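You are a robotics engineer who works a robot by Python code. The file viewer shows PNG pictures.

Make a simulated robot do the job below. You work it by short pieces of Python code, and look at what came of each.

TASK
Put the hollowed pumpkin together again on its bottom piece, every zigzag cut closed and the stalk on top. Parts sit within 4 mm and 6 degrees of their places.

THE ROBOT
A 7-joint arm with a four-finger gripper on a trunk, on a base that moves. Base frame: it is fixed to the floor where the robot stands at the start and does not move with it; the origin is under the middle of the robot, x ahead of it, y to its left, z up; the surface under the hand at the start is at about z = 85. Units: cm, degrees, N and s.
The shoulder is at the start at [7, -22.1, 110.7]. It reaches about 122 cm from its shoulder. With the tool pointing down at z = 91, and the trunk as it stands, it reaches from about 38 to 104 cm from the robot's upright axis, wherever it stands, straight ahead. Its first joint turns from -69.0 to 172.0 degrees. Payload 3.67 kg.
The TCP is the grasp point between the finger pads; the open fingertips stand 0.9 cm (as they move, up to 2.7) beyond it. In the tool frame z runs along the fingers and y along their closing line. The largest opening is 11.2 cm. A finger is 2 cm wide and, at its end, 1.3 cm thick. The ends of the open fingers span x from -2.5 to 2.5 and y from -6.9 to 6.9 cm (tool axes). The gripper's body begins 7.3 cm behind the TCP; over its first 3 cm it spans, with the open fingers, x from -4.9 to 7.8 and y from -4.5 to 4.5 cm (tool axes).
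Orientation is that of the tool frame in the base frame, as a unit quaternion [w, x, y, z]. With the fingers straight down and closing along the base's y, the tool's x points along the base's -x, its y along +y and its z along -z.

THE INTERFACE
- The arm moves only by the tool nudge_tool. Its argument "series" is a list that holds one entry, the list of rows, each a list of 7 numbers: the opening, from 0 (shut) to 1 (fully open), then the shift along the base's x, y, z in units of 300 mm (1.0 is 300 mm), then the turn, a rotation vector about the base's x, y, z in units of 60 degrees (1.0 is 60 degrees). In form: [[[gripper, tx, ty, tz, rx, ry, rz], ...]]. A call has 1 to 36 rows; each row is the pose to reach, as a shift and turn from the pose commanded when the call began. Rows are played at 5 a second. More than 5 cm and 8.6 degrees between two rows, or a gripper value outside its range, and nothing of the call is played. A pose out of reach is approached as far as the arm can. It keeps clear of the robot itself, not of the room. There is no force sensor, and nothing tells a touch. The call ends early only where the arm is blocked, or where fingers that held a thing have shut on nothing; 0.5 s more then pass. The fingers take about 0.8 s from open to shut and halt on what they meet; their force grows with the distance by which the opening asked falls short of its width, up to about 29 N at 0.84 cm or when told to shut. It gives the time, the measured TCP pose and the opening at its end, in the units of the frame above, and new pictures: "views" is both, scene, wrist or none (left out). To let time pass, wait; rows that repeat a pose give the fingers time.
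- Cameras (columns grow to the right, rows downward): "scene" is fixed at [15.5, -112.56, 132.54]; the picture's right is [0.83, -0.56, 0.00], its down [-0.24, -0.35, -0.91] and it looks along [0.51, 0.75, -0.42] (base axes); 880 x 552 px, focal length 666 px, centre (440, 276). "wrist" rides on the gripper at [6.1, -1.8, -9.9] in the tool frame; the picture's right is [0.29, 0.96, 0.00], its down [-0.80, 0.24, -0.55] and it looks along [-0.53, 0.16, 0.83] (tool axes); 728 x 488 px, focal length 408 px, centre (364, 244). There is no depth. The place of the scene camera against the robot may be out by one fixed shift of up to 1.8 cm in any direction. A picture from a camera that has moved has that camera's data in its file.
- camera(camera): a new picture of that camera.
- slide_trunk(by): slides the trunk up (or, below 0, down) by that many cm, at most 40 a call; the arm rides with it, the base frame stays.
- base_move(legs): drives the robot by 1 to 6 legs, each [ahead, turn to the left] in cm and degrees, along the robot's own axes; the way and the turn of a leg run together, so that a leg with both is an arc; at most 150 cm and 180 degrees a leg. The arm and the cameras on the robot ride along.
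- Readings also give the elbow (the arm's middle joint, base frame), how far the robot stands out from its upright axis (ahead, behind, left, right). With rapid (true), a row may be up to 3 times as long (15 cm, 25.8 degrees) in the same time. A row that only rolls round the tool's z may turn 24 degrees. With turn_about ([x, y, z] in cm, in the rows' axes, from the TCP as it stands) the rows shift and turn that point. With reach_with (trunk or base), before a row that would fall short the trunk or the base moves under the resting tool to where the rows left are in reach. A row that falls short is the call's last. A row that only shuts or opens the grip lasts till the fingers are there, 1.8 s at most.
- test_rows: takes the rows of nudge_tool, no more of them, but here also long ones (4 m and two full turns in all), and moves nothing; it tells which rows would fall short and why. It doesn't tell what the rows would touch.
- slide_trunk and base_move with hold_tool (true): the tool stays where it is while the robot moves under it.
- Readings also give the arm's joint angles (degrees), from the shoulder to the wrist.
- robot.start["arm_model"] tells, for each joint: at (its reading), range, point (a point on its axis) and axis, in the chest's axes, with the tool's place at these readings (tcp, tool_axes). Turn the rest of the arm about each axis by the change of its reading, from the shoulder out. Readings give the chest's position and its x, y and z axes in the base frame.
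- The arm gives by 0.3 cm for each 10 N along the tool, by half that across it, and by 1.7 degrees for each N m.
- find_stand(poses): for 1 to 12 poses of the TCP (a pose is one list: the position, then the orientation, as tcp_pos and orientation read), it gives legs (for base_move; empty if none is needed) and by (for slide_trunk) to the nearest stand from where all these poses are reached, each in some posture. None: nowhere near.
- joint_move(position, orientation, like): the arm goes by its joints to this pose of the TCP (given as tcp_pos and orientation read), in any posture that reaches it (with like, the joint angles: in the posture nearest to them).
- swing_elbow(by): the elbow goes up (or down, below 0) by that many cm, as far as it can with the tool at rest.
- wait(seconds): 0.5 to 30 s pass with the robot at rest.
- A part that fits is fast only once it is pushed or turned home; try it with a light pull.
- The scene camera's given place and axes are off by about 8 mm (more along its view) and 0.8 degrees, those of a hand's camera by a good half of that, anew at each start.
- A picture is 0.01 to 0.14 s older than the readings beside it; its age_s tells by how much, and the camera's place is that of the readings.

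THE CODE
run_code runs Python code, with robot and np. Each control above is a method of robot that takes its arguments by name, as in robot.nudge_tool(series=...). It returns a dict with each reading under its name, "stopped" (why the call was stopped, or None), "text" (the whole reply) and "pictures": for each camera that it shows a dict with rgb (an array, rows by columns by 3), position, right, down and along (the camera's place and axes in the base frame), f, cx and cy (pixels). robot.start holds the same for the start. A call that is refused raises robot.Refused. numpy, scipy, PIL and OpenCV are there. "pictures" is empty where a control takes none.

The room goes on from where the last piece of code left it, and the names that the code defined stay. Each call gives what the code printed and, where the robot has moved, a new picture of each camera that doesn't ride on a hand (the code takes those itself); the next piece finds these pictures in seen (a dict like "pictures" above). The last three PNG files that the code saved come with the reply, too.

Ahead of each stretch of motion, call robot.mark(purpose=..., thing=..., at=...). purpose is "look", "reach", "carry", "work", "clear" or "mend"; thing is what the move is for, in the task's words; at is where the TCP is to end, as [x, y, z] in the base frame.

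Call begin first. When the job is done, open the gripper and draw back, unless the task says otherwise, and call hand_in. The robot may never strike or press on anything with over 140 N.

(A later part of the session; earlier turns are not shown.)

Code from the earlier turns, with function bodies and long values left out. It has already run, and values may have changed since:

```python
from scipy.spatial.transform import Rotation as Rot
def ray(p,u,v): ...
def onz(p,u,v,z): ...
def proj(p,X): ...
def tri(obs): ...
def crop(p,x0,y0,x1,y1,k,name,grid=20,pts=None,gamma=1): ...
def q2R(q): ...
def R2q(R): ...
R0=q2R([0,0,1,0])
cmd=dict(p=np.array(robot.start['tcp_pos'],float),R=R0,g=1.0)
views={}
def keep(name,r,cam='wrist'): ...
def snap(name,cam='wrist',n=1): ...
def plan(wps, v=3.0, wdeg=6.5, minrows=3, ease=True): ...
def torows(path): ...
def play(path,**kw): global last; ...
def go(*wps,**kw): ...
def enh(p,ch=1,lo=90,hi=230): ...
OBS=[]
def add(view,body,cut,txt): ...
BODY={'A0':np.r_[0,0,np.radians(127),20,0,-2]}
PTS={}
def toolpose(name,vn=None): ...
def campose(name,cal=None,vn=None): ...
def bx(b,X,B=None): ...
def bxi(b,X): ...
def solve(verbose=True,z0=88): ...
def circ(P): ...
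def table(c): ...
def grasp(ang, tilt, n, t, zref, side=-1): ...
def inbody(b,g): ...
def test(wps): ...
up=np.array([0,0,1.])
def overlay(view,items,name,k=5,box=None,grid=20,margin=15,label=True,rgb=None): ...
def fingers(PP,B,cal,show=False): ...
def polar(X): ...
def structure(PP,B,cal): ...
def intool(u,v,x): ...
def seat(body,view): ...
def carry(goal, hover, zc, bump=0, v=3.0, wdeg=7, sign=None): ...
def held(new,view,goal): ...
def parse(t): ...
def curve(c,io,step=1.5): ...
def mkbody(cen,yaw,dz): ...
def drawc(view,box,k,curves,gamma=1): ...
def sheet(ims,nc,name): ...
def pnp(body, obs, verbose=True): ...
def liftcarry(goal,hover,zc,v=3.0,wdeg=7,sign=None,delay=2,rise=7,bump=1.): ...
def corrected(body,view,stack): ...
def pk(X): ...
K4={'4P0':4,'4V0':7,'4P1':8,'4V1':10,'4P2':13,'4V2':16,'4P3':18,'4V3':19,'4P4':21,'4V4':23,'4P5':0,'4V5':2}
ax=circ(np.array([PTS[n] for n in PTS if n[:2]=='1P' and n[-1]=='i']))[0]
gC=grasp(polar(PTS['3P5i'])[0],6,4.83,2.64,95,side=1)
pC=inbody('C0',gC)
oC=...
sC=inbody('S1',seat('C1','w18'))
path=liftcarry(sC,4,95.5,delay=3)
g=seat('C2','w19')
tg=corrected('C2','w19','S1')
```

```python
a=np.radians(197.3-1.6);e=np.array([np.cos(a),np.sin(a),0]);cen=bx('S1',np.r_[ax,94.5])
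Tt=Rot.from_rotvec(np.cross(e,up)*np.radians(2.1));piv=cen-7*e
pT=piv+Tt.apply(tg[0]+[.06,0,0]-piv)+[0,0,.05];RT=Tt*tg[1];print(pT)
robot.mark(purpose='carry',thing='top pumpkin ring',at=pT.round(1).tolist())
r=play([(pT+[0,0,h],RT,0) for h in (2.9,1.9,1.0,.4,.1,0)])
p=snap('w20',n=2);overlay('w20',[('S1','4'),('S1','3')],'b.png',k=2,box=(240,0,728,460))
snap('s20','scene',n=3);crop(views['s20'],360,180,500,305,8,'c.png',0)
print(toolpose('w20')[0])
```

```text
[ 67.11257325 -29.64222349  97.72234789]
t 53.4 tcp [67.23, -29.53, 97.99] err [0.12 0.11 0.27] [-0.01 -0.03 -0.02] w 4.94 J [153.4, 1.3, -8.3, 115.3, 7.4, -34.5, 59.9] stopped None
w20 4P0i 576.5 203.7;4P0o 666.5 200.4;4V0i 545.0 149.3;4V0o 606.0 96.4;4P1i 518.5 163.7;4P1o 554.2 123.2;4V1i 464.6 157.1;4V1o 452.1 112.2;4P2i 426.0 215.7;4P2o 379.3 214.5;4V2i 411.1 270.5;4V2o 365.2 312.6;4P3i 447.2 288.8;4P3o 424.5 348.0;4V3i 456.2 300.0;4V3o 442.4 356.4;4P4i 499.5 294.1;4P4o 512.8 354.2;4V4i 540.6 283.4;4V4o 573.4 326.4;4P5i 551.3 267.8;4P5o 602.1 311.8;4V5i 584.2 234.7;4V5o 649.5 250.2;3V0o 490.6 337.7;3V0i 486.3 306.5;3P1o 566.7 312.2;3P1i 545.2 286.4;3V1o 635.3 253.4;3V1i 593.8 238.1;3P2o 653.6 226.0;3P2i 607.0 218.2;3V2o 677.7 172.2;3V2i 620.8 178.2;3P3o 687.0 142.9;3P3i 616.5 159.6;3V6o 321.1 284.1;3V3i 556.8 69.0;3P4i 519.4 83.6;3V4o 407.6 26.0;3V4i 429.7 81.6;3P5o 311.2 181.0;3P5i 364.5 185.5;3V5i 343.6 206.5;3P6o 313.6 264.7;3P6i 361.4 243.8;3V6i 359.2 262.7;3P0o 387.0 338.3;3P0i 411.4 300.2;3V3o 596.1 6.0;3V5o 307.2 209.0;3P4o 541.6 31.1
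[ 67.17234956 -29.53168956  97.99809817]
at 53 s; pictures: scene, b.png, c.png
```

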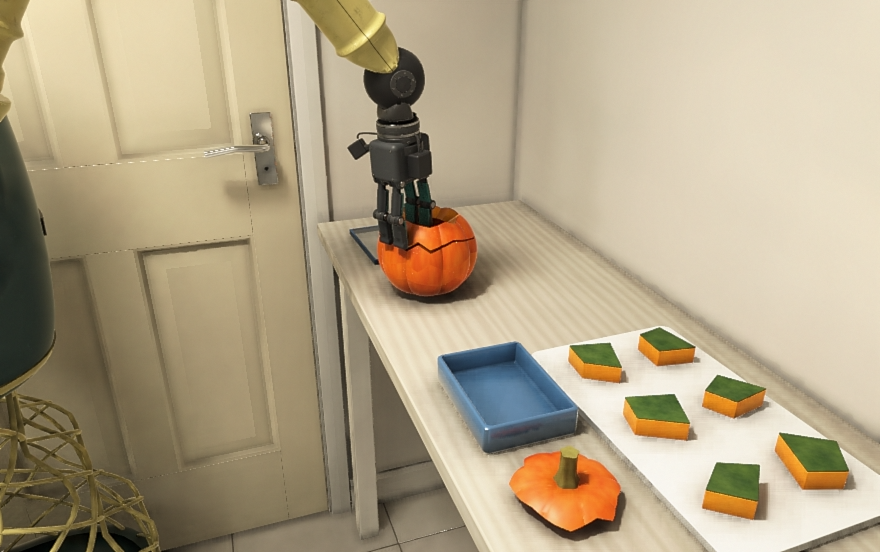

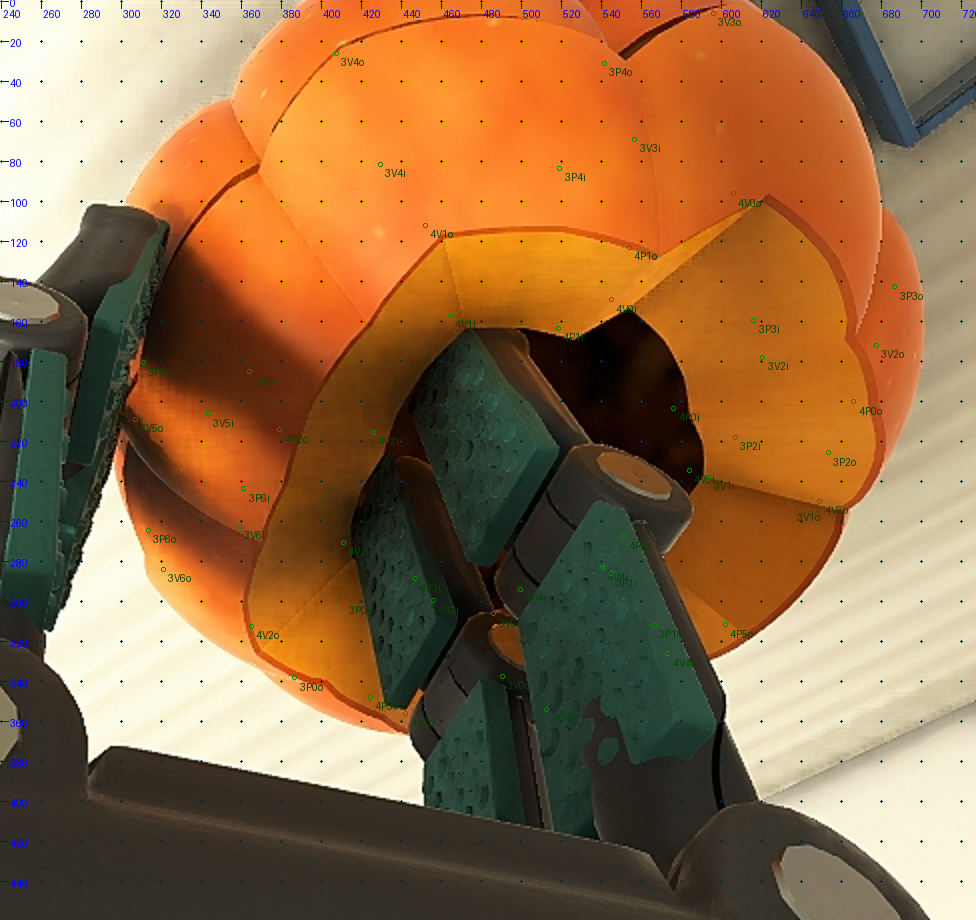

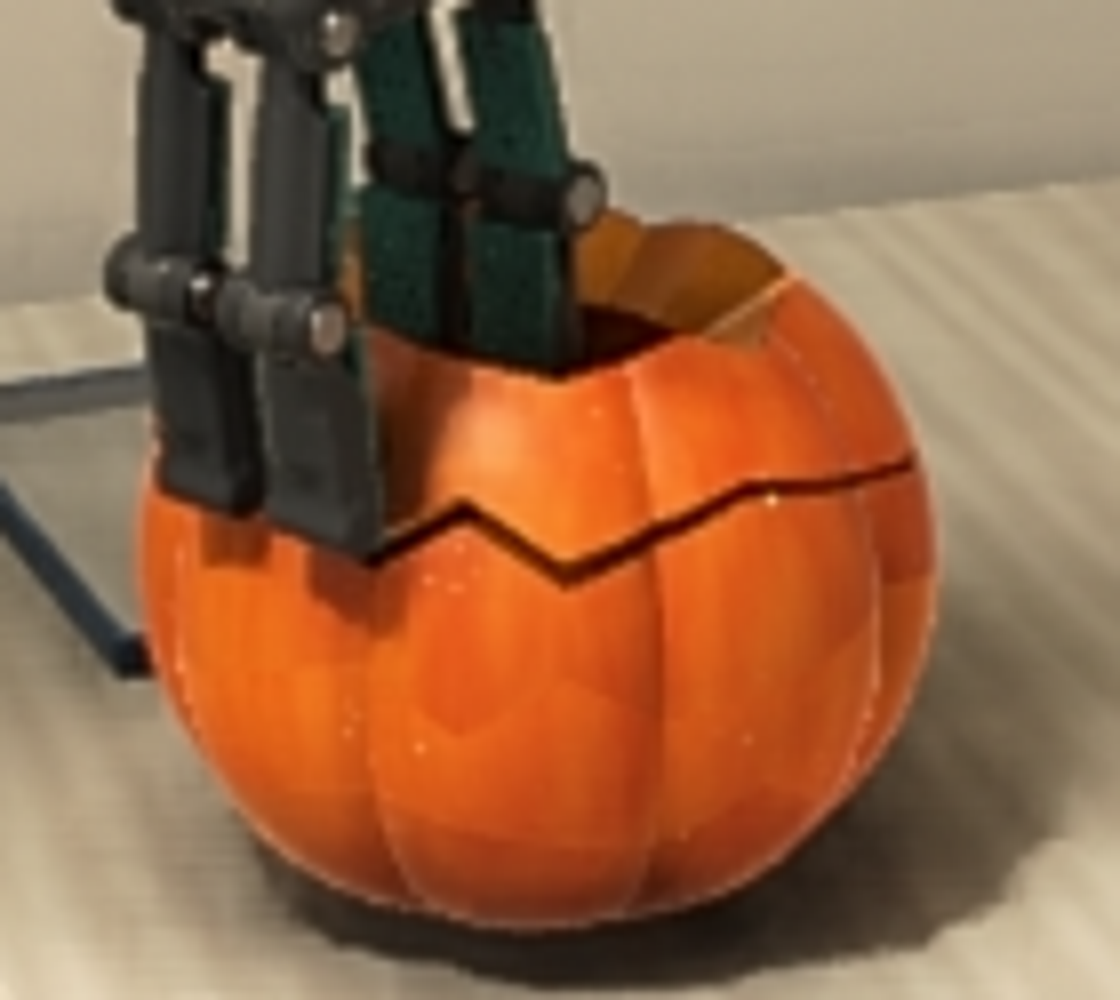

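```python
BODY['L0']=mkbody([55,-77],0,-10.8)
oL='V0o 524 459;P1o 524 466;V1o 509 483;V2o 570 531;P3o 597 517.5;V3o 612.5 520.5'
pnp('L0',[('s0','4',oL)])
cL=bx('L0',np.r_[ax,97]);print(cL)
y0=Rot.from_rotvec(BODY['L0'][:3]).as_euler('zyx',degrees=True)[0]
ims=[drawc('s0',(500,435,640,545),4,[(bx('L0',curve('4','o')),(0,0,255))])]
for j in range(8):
    B={'x':mkbody(cL[:2],y0+45*j,cL[2]-97)};ims.append(drawc('s0',(500,435,640,545),4,[(bx('x',curve('4','o'),B),(0,0,255))]))
sheet(ims,3,'a.png')
cs=campose('s0')
for z in(90,90.5,91,91.5): print(onz(cs,569.5,452.5,z).round(2),np.linalg.norm(onz(cs,559,450,z)-onz(cs,579,451,z)).round(2))
for z in(87,87.5,88): print(onz(cs,566.5,480,z).round(2))
```

```text
L0 [-12.7   1.1  -0.6] [-17.23 -50.8  -10.02] rms 0.4 []
[ 55.25568653 -78.31475124  86.97440108]
[ 56.6  -77.07  90.  ] 1.98
[ 56.13 -77.49  90.5 ] 1.95
[ 55.66 -77.91  91.  ] 1.93
[ 55.19 -78.33  91.5 ] 1.91
[ 56.16 -77.44  87.  ]
[ 55.73 -77.83  87.5 ]
[ 55.29 -78.22  88.  ]
at 53 s; pictures: a.png
```

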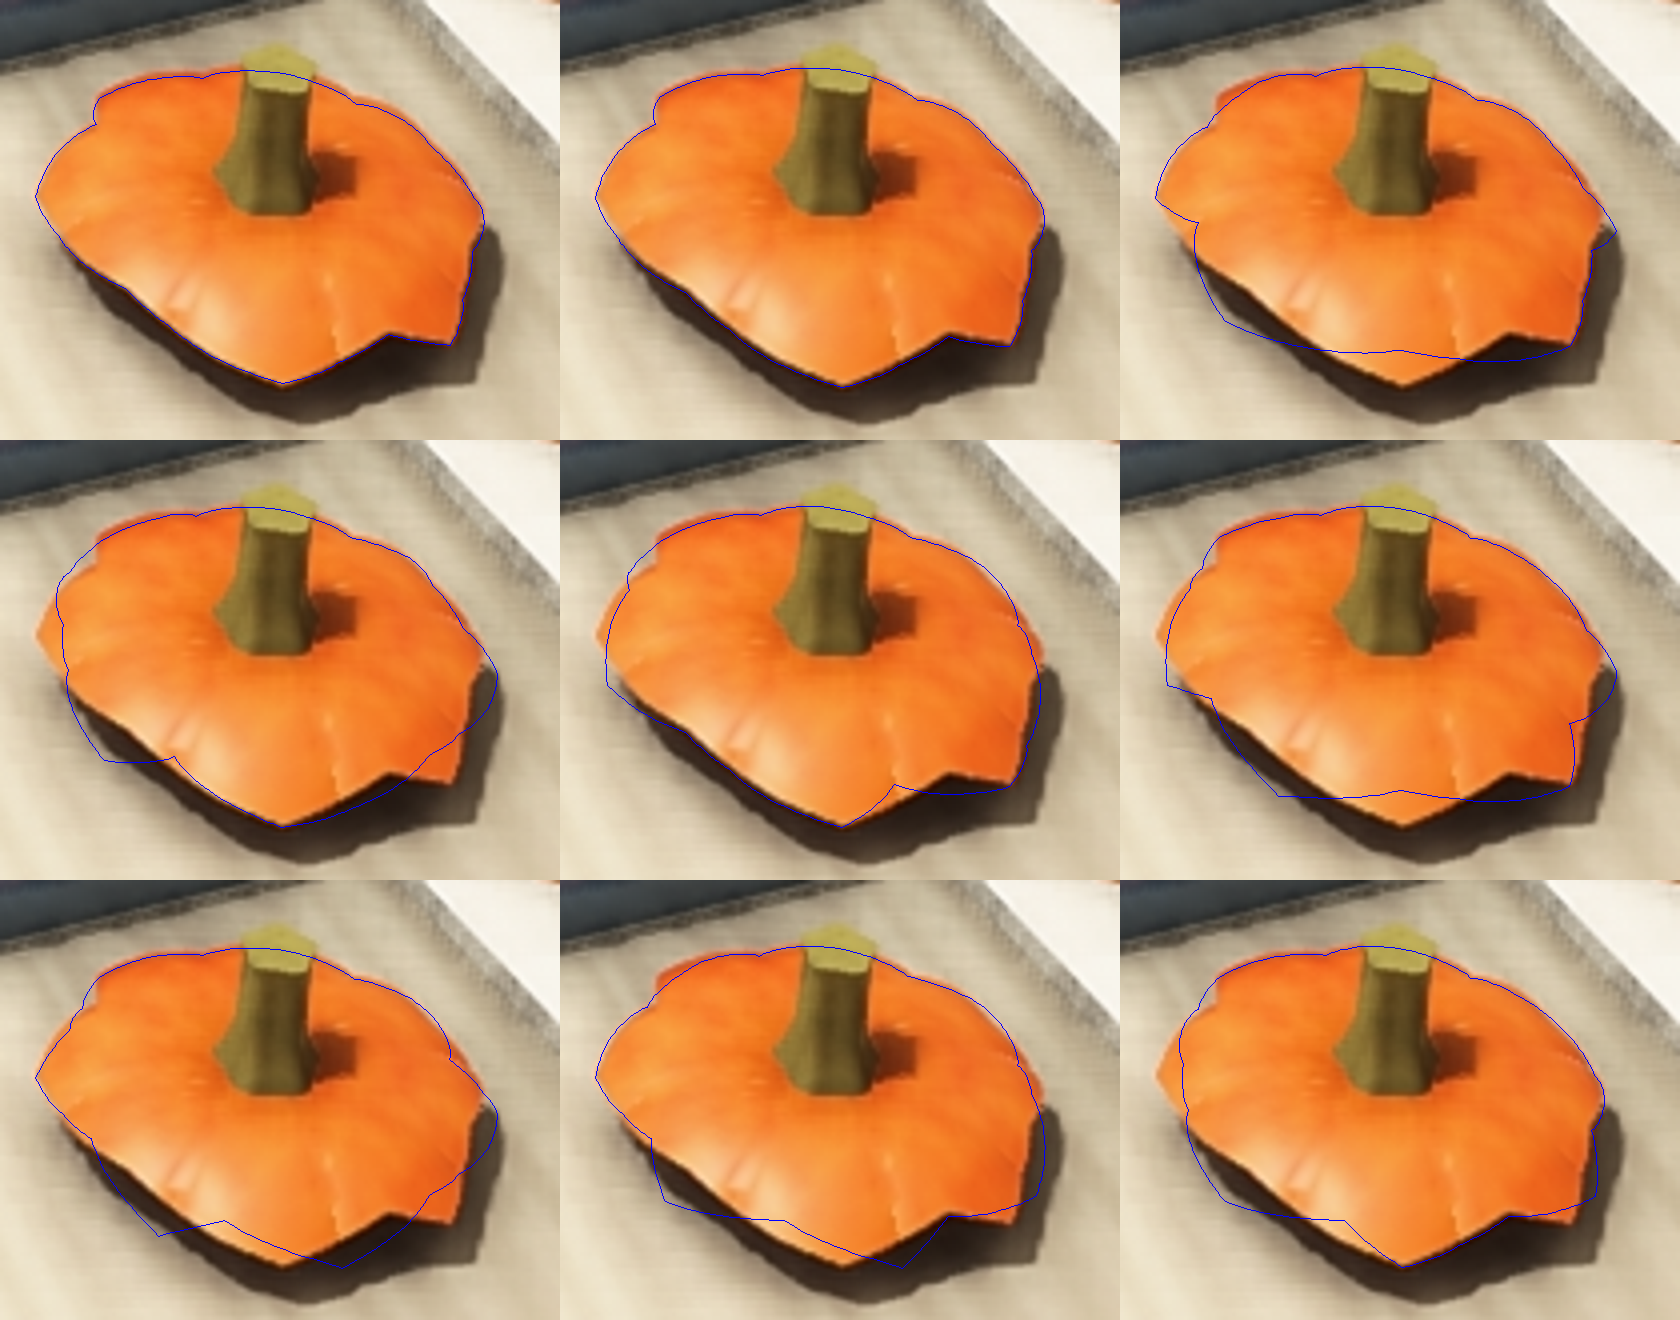

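```python
V=np.array([onz(cs,u+.5,v+.5,90.8) for u,v in((569,445.5),(559,450),(562.5,456.5),(575.5,457.5),(579,451))]);m=V.mean(0)
an=np.degrees(np.arctan2(*(V-m)[:,1::-1].T));print(m,an.round(0),np.linalg.norm(V-m,axis=1).round(2))
a0=np.degrees(np.angle(np.exp(5j*np.radians(an)).mean()))/5
psi=min([a0-90+36*k for k in range(-5,6)],key=lambda x:abs(x+66));print(psi)
RL=Rot.from_euler('z',psi,degrees=True)*R0;pL=np.array([m[0],m[1],91.0])
test([(cmd['p']+7*up,cmd['R'],.6),(pL+9*up,RL,.6),(pL,RL,.6)])
p1=cmd['p'].copy();R1=cmd['R'];p2=p1-R1.apply([0,0,6.5])
robot.mark(purpose='clear',thing='top pumpkin ring',at=p2.round(1).tolist())
r=play([(p1,R1,.44),(p1,R1,.5),(p1,R1,.57),(p1,R1,.64)]+[(p1-R1.apply([0,0,h]),R1,.66) for h in (.8,2.5,4.7,6.5)])
p=snap('w21',n=2);overlay('w21',[('S1','4')],'a.png',k=3,box=(280,0,700,380))
snap('s21','scene',n=3);overlay('s21',[('S1','4')],'c.png',k=8,box=(360,180,500,305),grid=10)
```

```text
[ 55.84540979 -77.75156964  90.8       ] [  45.  127. -173.  -93.  -26.] [1.01 0.98 0.99 0.94 1.02]
-77.95395885220884
every row is in reach
t 56.1 tcp [66.77, -29.57, 104.35] err [0.12 0.2  0.15] [-0.07 -0.12 -0.02] w 7.43 J [158.7, 0.2, -9.1, 114.0, 7.3, -41.2, 59.9] stopped None
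w21 4P0i 519.0 144.5;4P0o 576.9 136.4;4V0i 493.5 102.2;4V0o 528.4 60.2;4P1i 474.5 112.6;4P1o 492.9 78.3;4V1i 435.9 107.8;4V1o 423.7 71.0;4P2i 409.0 153.3;4P2o 374.4 146.1;4V2i 399.0 199.0;4V2o 364.5 228.7;4P3i 426.5 214.2;4P3o 409.1 257.6;4V3i 433.9 225.0;4V3o 423.5 268.5;4P4i 466.5 219.3;4P4o 476.4 264.6;4V4i 497.8 211.4;4V4o 522.8 244.3;4P5i 504.5 197.3;4P5o 541.3 228.4;4V5i 527.7 170.7;4V5o 573.8 179.9
s21 4P0i 425.2 218.8;4P0o 424.1 205.7;4V0i 410.5 221.5;4V0o 400.9 211.6;4P1i 410.4 222.3;4P1o 400.2 212.5;4V1i 404.9 227.1;4V1o 391.6 220.2;4P2i 413.9 230.1;4P2o 403.4 224.5;4V2i 428.1 233.8;4V2o 429.2 231.4;4P3i 436.8 230.3;4P3o 444.3 224.7;4V3i 443.0 231.3;4V3o 453.6 226.8;4P4i 444.3 226.0;4P4o 456.8 218.0;4V4i 446.5 223.6;4V4o 457.9 216.1;4P5i 441.2 221.5;4P5o 451.0 210.8;4V5i 435.6 219.6;4V5o 440.5 210.3
at 56 s; pictures: scene, a.png, c.png
```

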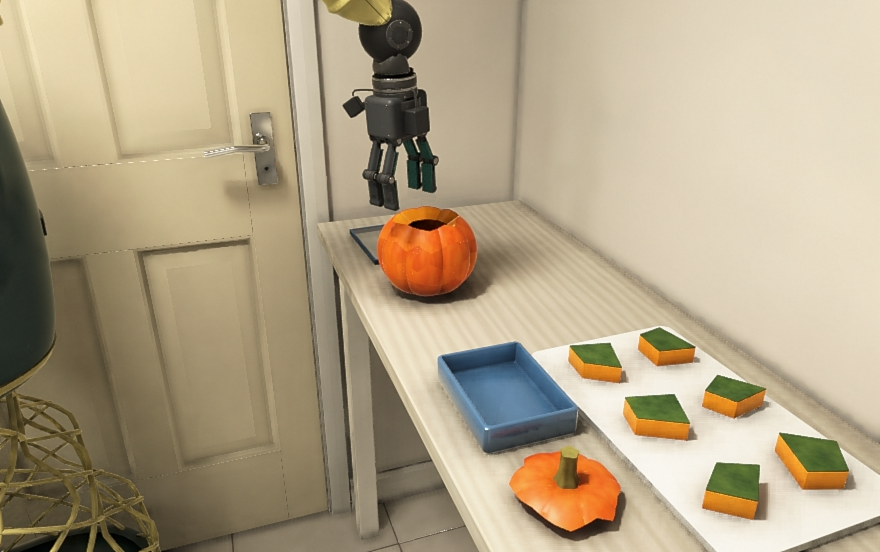

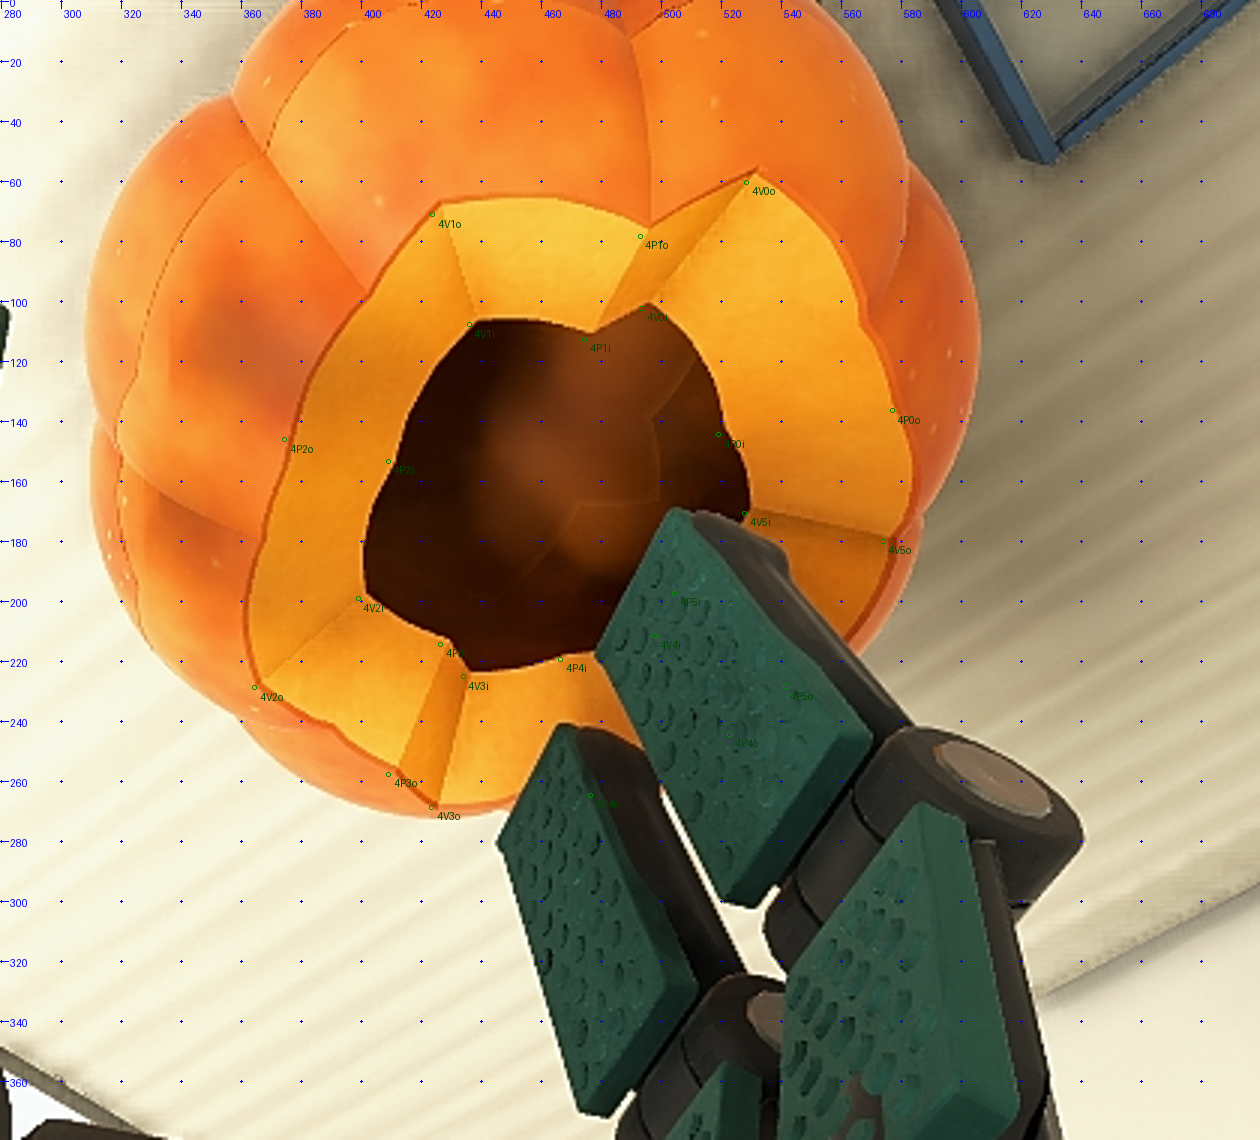

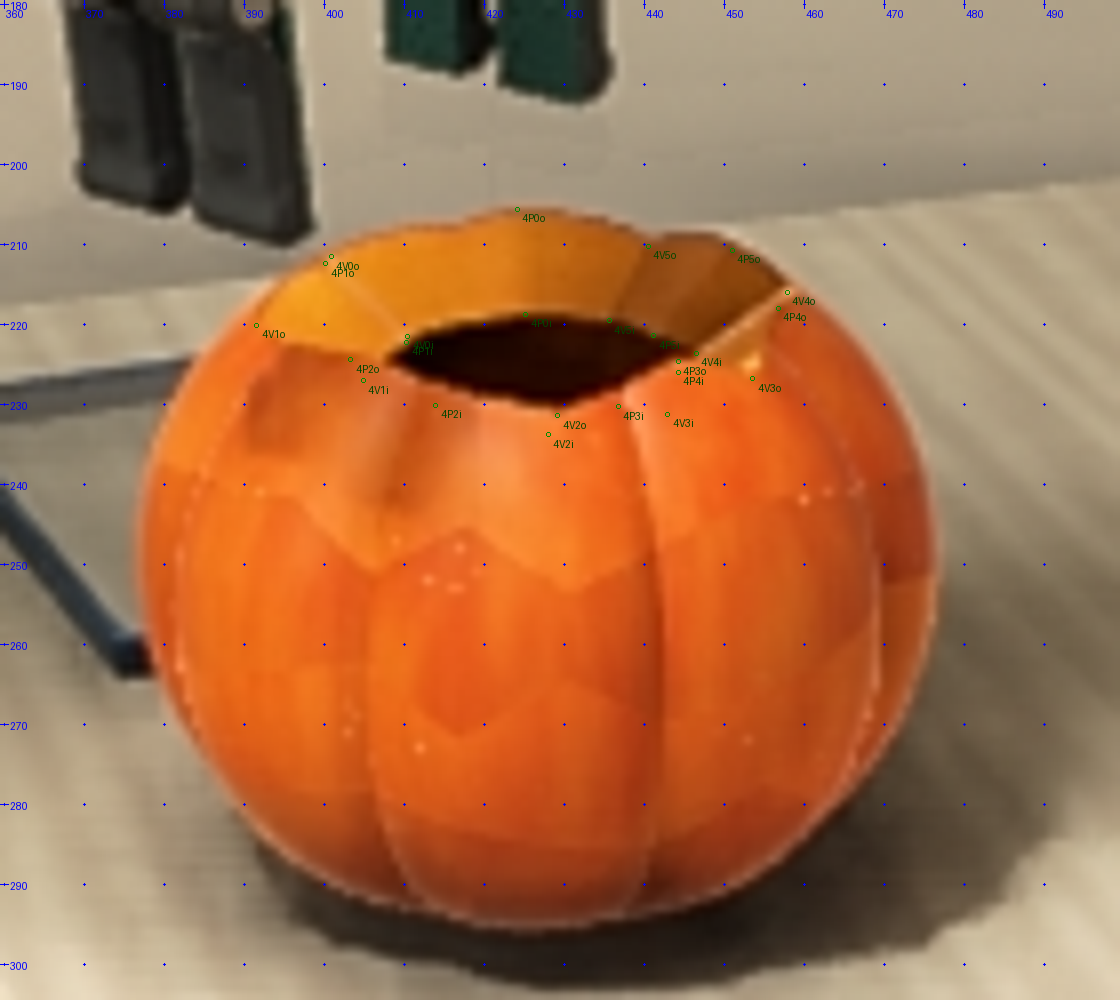

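```python
add('w21','S1','4','V0o 531 58;V0i 495.7 100.3;P1o 495.3 75.7;P1i 476.7 110.3;V1o 426.7 68;V1i 438.5 105.7;V2i 401.5 197;V2o 367 226.5;P3i 429 212.3;P3o 412 255;V3i 436.3 223.3;V3o 425.7 266.7;V5i 529.7 169;V5o 576 178.3')
robot.mark(purpose='reach',thing='pumpkin lid with the stalk',at=pL.round(1).tolist())
r=go((pL+9*up,RL,.6),v=3.6)
p=snap('w22',n=2);BODY['L0']=mkbody([55.8,-77.8],-12.7,-10.75)
overlay('w22',[('L0','4')],'a.png',k=5,margin=25)
```

```text
t 59.8 tcp [55.73, -77.78, 100.22] err [-0.12 -0.03  0.22] [ 0.09 -0.07  0.13] w 6.81 J [157.2, 31.0, -38.8, 91.9, -9.2, -51.3, 35.9] stopped None
w22 4P0i 418.5 88.7;4P0o 456.9 81.6;4V0i 398.0 48.6;4V0o 418.6 11.4;4P1i 381.7 54.6;4P1o 388.8 21.0;4V1i 351.4 46.6;4V1o 336.1 8.2;4P2i 328.6 83.4;4P2o 294.8 66.6;4V2i 320.4 124.9;4V2o 287.1 143.3;4P3i 342.7 141.9;4P3o 322.4 174.2;4V3i 349.8 154.1;4V3o 336.5 189.3;4P4i 376.2 151.8;4P4o 379.2 189.9;4V4i 403.3 149.2;4V4o 420.5 179.1;4P5i 407.8 135.8;4P5o 432.7 163.5;4V5i 427.4 114.7;4V5o 460.9 124.8
at 60 s; pictures: scene, a.png
```

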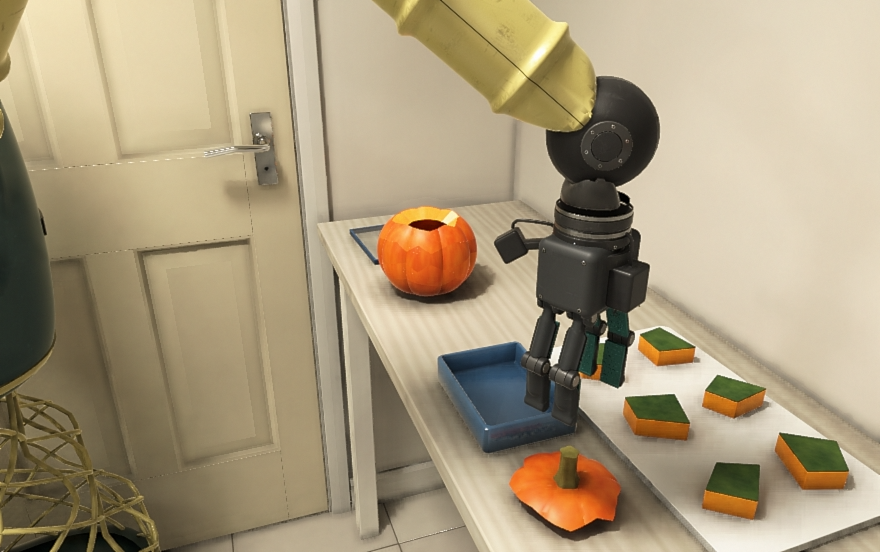

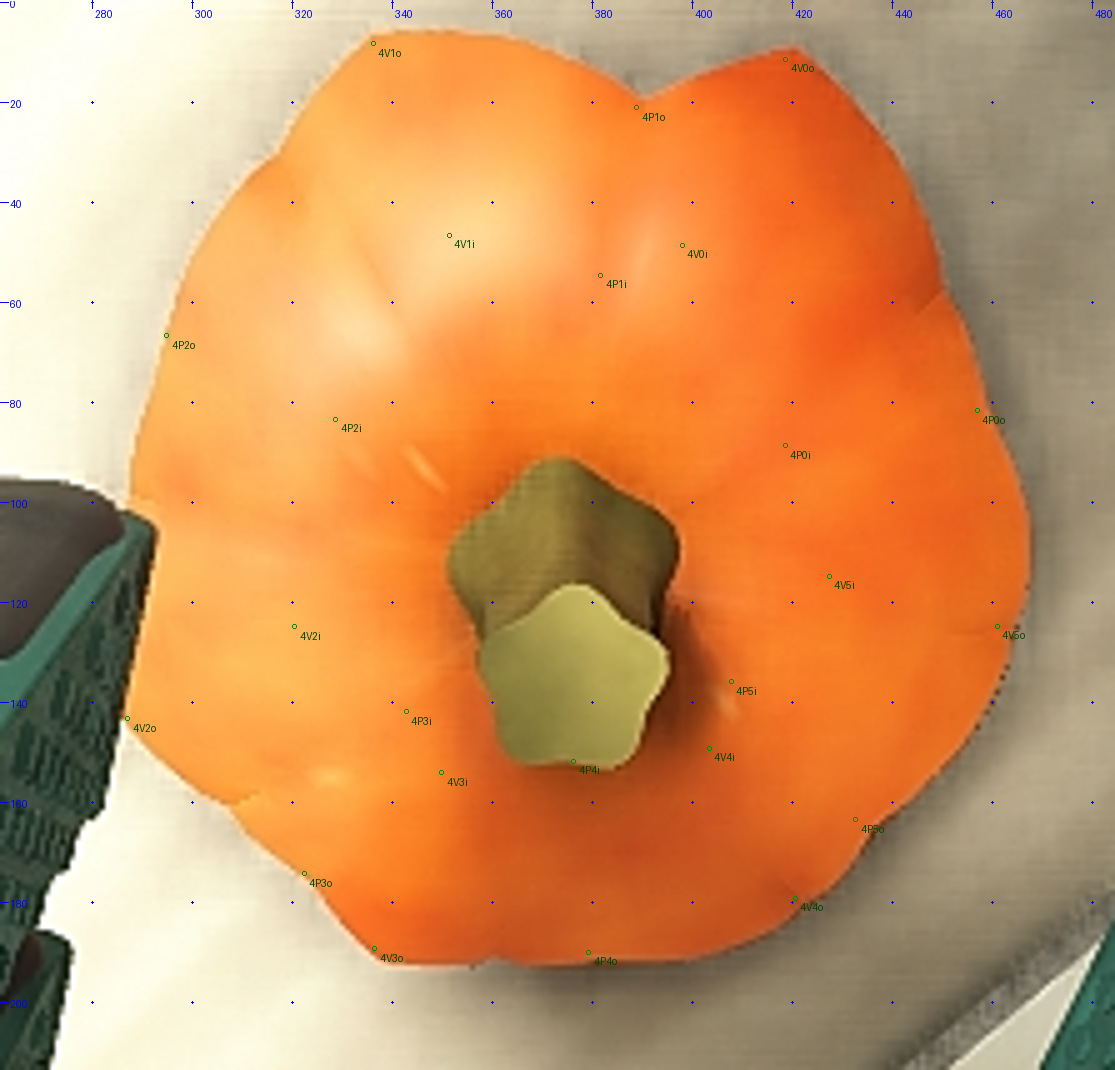

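```python
solve(False)
ax=circ(np.array([PTS[n] for n in PTS if n[:2]=='1P' and n[-1]=='i']))[0]
for n in K4:
    X=PTS[n+'o'];d=X-PTS[n+'i'];PTS['L'+n[1:]+'o']=X+.11*d/np.linalg.norm(d)
pnp('L0',[('s0','L',oL),('w22','L','V1o 336.3 6.7;P1o 390 19.7;V0o 421 9;V2o 286.5 144.5;V3o 337.3 192.3')])
cs,cw=campose('s0'),campose('w22')
top,e=tri([(cs,569.5,452.6),(cw,376.5,136)]);print(top,e)
base,e=tri([(cs,566.5,479.5),(cw,374.7,114)]);print(base,e)
V=np.array([onz(cw,u+.5,v+.5,top[2]) for u,v in((376.5,116.5),(357,131),(364.5,152),(386.5,152.5),(395.5,132))]);m=V.mean(0)
an=np.degrees(np.arctan2(*(V-m)[:,1::-1].T));print(m,an.round(0),np.linalg.norm(V-m,axis=1).round(2))
a0=np.degrees(np.angle(np.exp(5j*np.radians(an)).mean()))/5
psi=min([a0-90+36*k for k in range(-5,6)],key=lambda x:abs(x+76));print(psi,bx('L0',np.r_[ax,98]))
```

```text
L0 [-12.6   0.5  -0.5] [-16.53 -50.25 -10.69] rms 0.44 []
[ 55.88669612 -77.72573023  90.824711  ] [array([ 0.3, -0.1]), array([-0.2, -0.5])]
[ 55.83805022 -77.66306147  87.43735494] [array([-0.3,  0.1]), array([0.2, 0.6])]
[ 55.94796814 -77.81061491  90.824711  ] [ 119. -169.  -97.  -27.   44.] [1.02 1.   0.97 0.98 1.  ]
-80.04358158308433 [ 55.88291775 -77.7876078   87.31349812]
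at 60 s; pictures: none, as the robot has not moved
```

```python
RL=Rot.from_euler('z',psi,degrees=True)*R0;pL=np.array([55.95,-77.76,90.8])
robot.mark(purpose='reach',thing='pumpkin lid with the stalk',at=pL.round(1).tolist())
path=plan([(pL,RL,.45)],v=1.9)
path+=[(pL,RL,g) for g in (.35,.26,.18,.11,0)]
r=play(path)
p=snap('w23',n=2);overlay('w23',[('L0','L')],'a.png',k=3,box=(180,0,600,380))
snap('s23','scene',n=3);overlay('s23',[('L0','L')],'c.png',k=6,box=(490,390,650,550),grid=10)
```

```text
t 63.5 tcp [55.9, -77.75, 90.8] err [-0.05  0.01  0.  ] [-0.01  0.16  0.02] w 1.55 J [150.7, 34.6, -36.6, 93.3, -9.1, -43.4, 38.3] stopped None
w23 LP0o 501.4 135.0;LV0o 439.0 29.4;LP1o 391.0 46.9;LV1o 305.3 30.0;LP2o 246.1 122.1;LV2o 247.3 227.1;LP3o 301.7 267.7;LV3o 323.9 283.3;LP4o 385.1 284.8;LV4o 444.4 266.0;LP5o 462.9 248.4;LV5o 504.3 192.4
s23 LP0o 562.9 450.6;LV0o 524.8 458.7;LP1o 523.5 465.5;LV1o 508.7 483.8;LP2o 527.3 505.0;LV2o 570.7 530.8;LP3o 597.1 517.4;LV3o 612.8 520.6;LP4o 618.0 496.6;LV4o 618.7 483.0;LP5o 607.3 470.7;LV5o 589.0 460.2
at 64 s; pictures: scene, a.png, c.png
```

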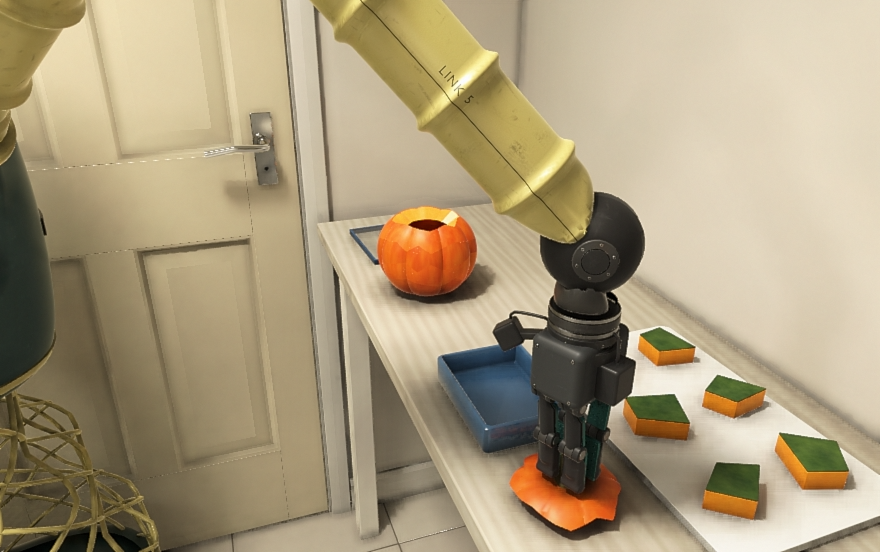

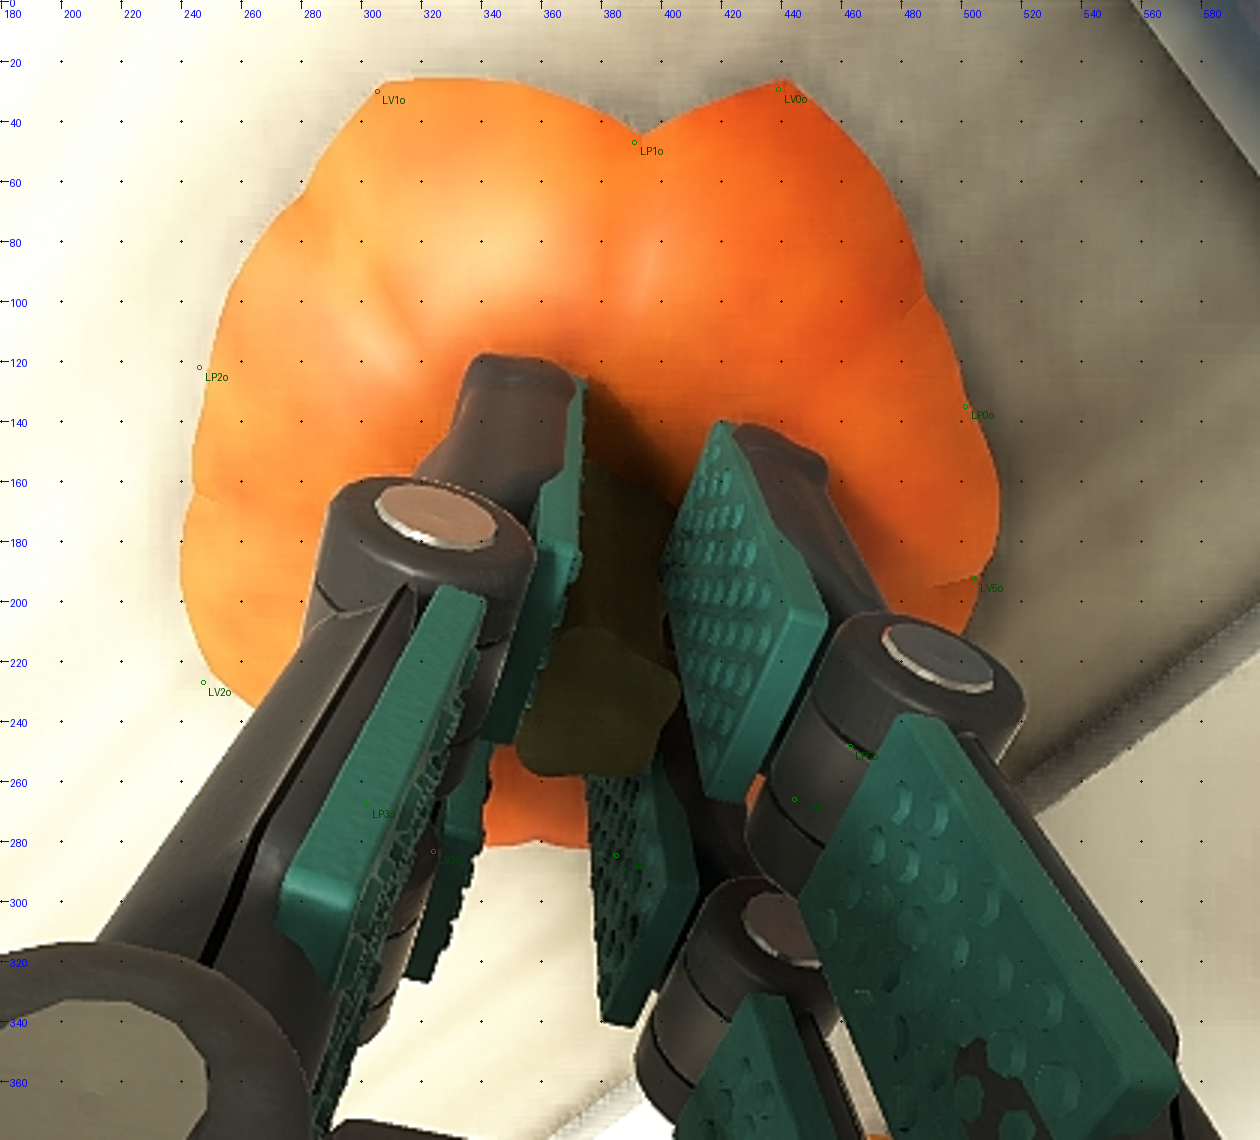

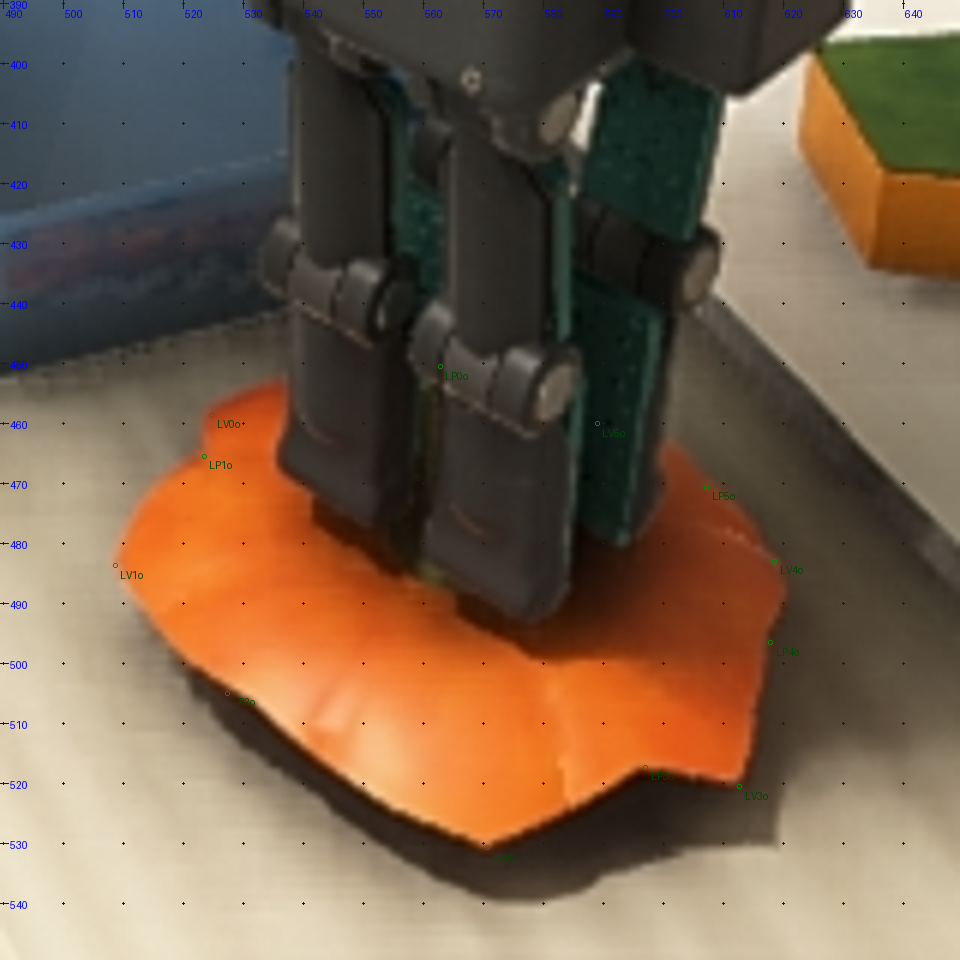

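```python
BODY['L1']=BODY['L0'].copy()
oLw='V1o 307.3 27;P1o 393 44.5;V0o 442 25.5;V5o 505.7 191'
pnp('L1',[('s23','L','V0o 524 458.7;P1o 523.5 465.5;V1o 508.7 483.5;V2o 570.3 530.8;P3o 597 517.4;V3o 612.8 520.3'),('w23','L',oLw)])
sL=inbody('S1',seat('L1','w23'));print(sL[0])
path=liftcarry(sL,4,97,v=3.4,delay=3)
print(len(path),robot.test_rows(series=[torows(path)])['text'].split('\n')[0])
assert np.linalg.norm(sL[0]-[72.1,-28.1,101.5])<.8
robot.mark(purpose='carry',thing='pumpkin lid with the stalk',at=sL[0].round(1).tolist())
r=play(path)
p=snap('w24',n=2);held('L2','w24',seat('L1','w23'))
overlay('w24',[('L2','L'),('S1','4'),('S1','3')],'b.png',k=3,box=(180,0,600,380))
snap('s24','scene',n=3);overlay('s24',[('L2','L'),('S1','L')],'c.png',k=9,box=(360,160,500,305),grid=10,label=False)
```

```text
L1 [-12.6   0.2  -0.4] [-16.45 -50.14 -10.74] rms 0.46 []
[ 72.02176058 -28.16468177 101.5751829 ]
21 every row is in reach
t 68.3 tcp [72.19, -28.1, 105.59] err [0.17 0.06 0.01] [0.06 0.05 0.1 ] w 1.51 J [153.7, -1.3, -7.9, 103.9, 6.6, -50.2, 58.2] stopped None
w24 LP0o 503.4 132.8;LV0o 441.2 26.8;LP1o 393.1 44.2;LV1o 307.5 27.2;LP2o 248.2 119.4;LV2o 249.0 224.7;LP3o 303.2 265.4;LV3o 325.3 281.2;LP4o 386.5 282.9;LV4o 445.9 264.3;LP5o 464.4 246.6;LV5o 506.2 190.6;4P0i 425.7 112.8;4P0o 473.8 104.3;4V0i 398.8 65.6;4V0o 423.2 19.6;4P1i 378.9 73.7;4P1o 385.8 33.2;4V1i 341.4 65.4;4V1o 319.1 19.9;4P2i 315.4 110.5;4P2o 271.2 93.8;4V2i 308.6 159.1;4V2o 268.7 183.6;4P3i 336.3 178.1;4P3o 313.0 218.2;4V3i 345.6 191.4;4V3o 330.9 233.9;4P4i 377.0 188.0;4P4o 382.0 233.9;4V4i 409.4 183.5;4V4o 431.4 219.0;4P5i 414.3 168.4;4P5o 445.7 201.7;4V5i 437.3 142.8;4V5o 479.1 154.5;3V0o 385.3 243.2;3V0i 381.1 214.3;3P1o 438.5 219.2;3P1i 422.3 196.0;3V1o 492.7 175.7;3V1i 460.9 160.1;3P2o 495.5 145.9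;3P2i 463.3 138.5;3V2o 515.0 106.2;3V2i 475.0 108.5;3P3o 506.9 74.9;3P3i 463.7 87.9;3V6o 247.7 175.1;3V3i 416.6 12.7;3P4i 384.7 17.6;3V4i 324.8 12.5;3P5o 233.7 75.5;3P5i 276.6 88.4;3V5i 265.1 109.2;3P6o 236.8 148.7;3P6i 276.1 139.2;3V6i 278.2 160.8;3P0o 296.2 225.5;3P0i 317.1 196.1;3V5o 236.5 106.6
s24 LP0o 423.9 181.8;LV0o 399.9 187.7;LP1o 399.1 188.2;LV1o 390.3 195.6;LP2o 402.3 199.3;LV2o 429.1 206.2;LP3o 444.6 199.5;LV3o 454.3 201.9;LP4o 457.5 193.3;LV4o 458.8 191.9;LP5o 451.6 186.6;LV5o 440.8 186.6;LP0o 424.1 205.2;LV0o 400.5 211.3;LP1o 399.7 212.1;LV1o 391.0 219.9;LP2o 402.8 224.2;LV2o 429.2 231.4;LP3o 444.5 224.5;LV3o 454.0 226.7;LP4o 457.2 217.7;LV4o 458.5 215.7;LP5o 451.4 210.3;LV5o 440.8 209.9
at 68 s; pictures: scene, b.png, c.png
```

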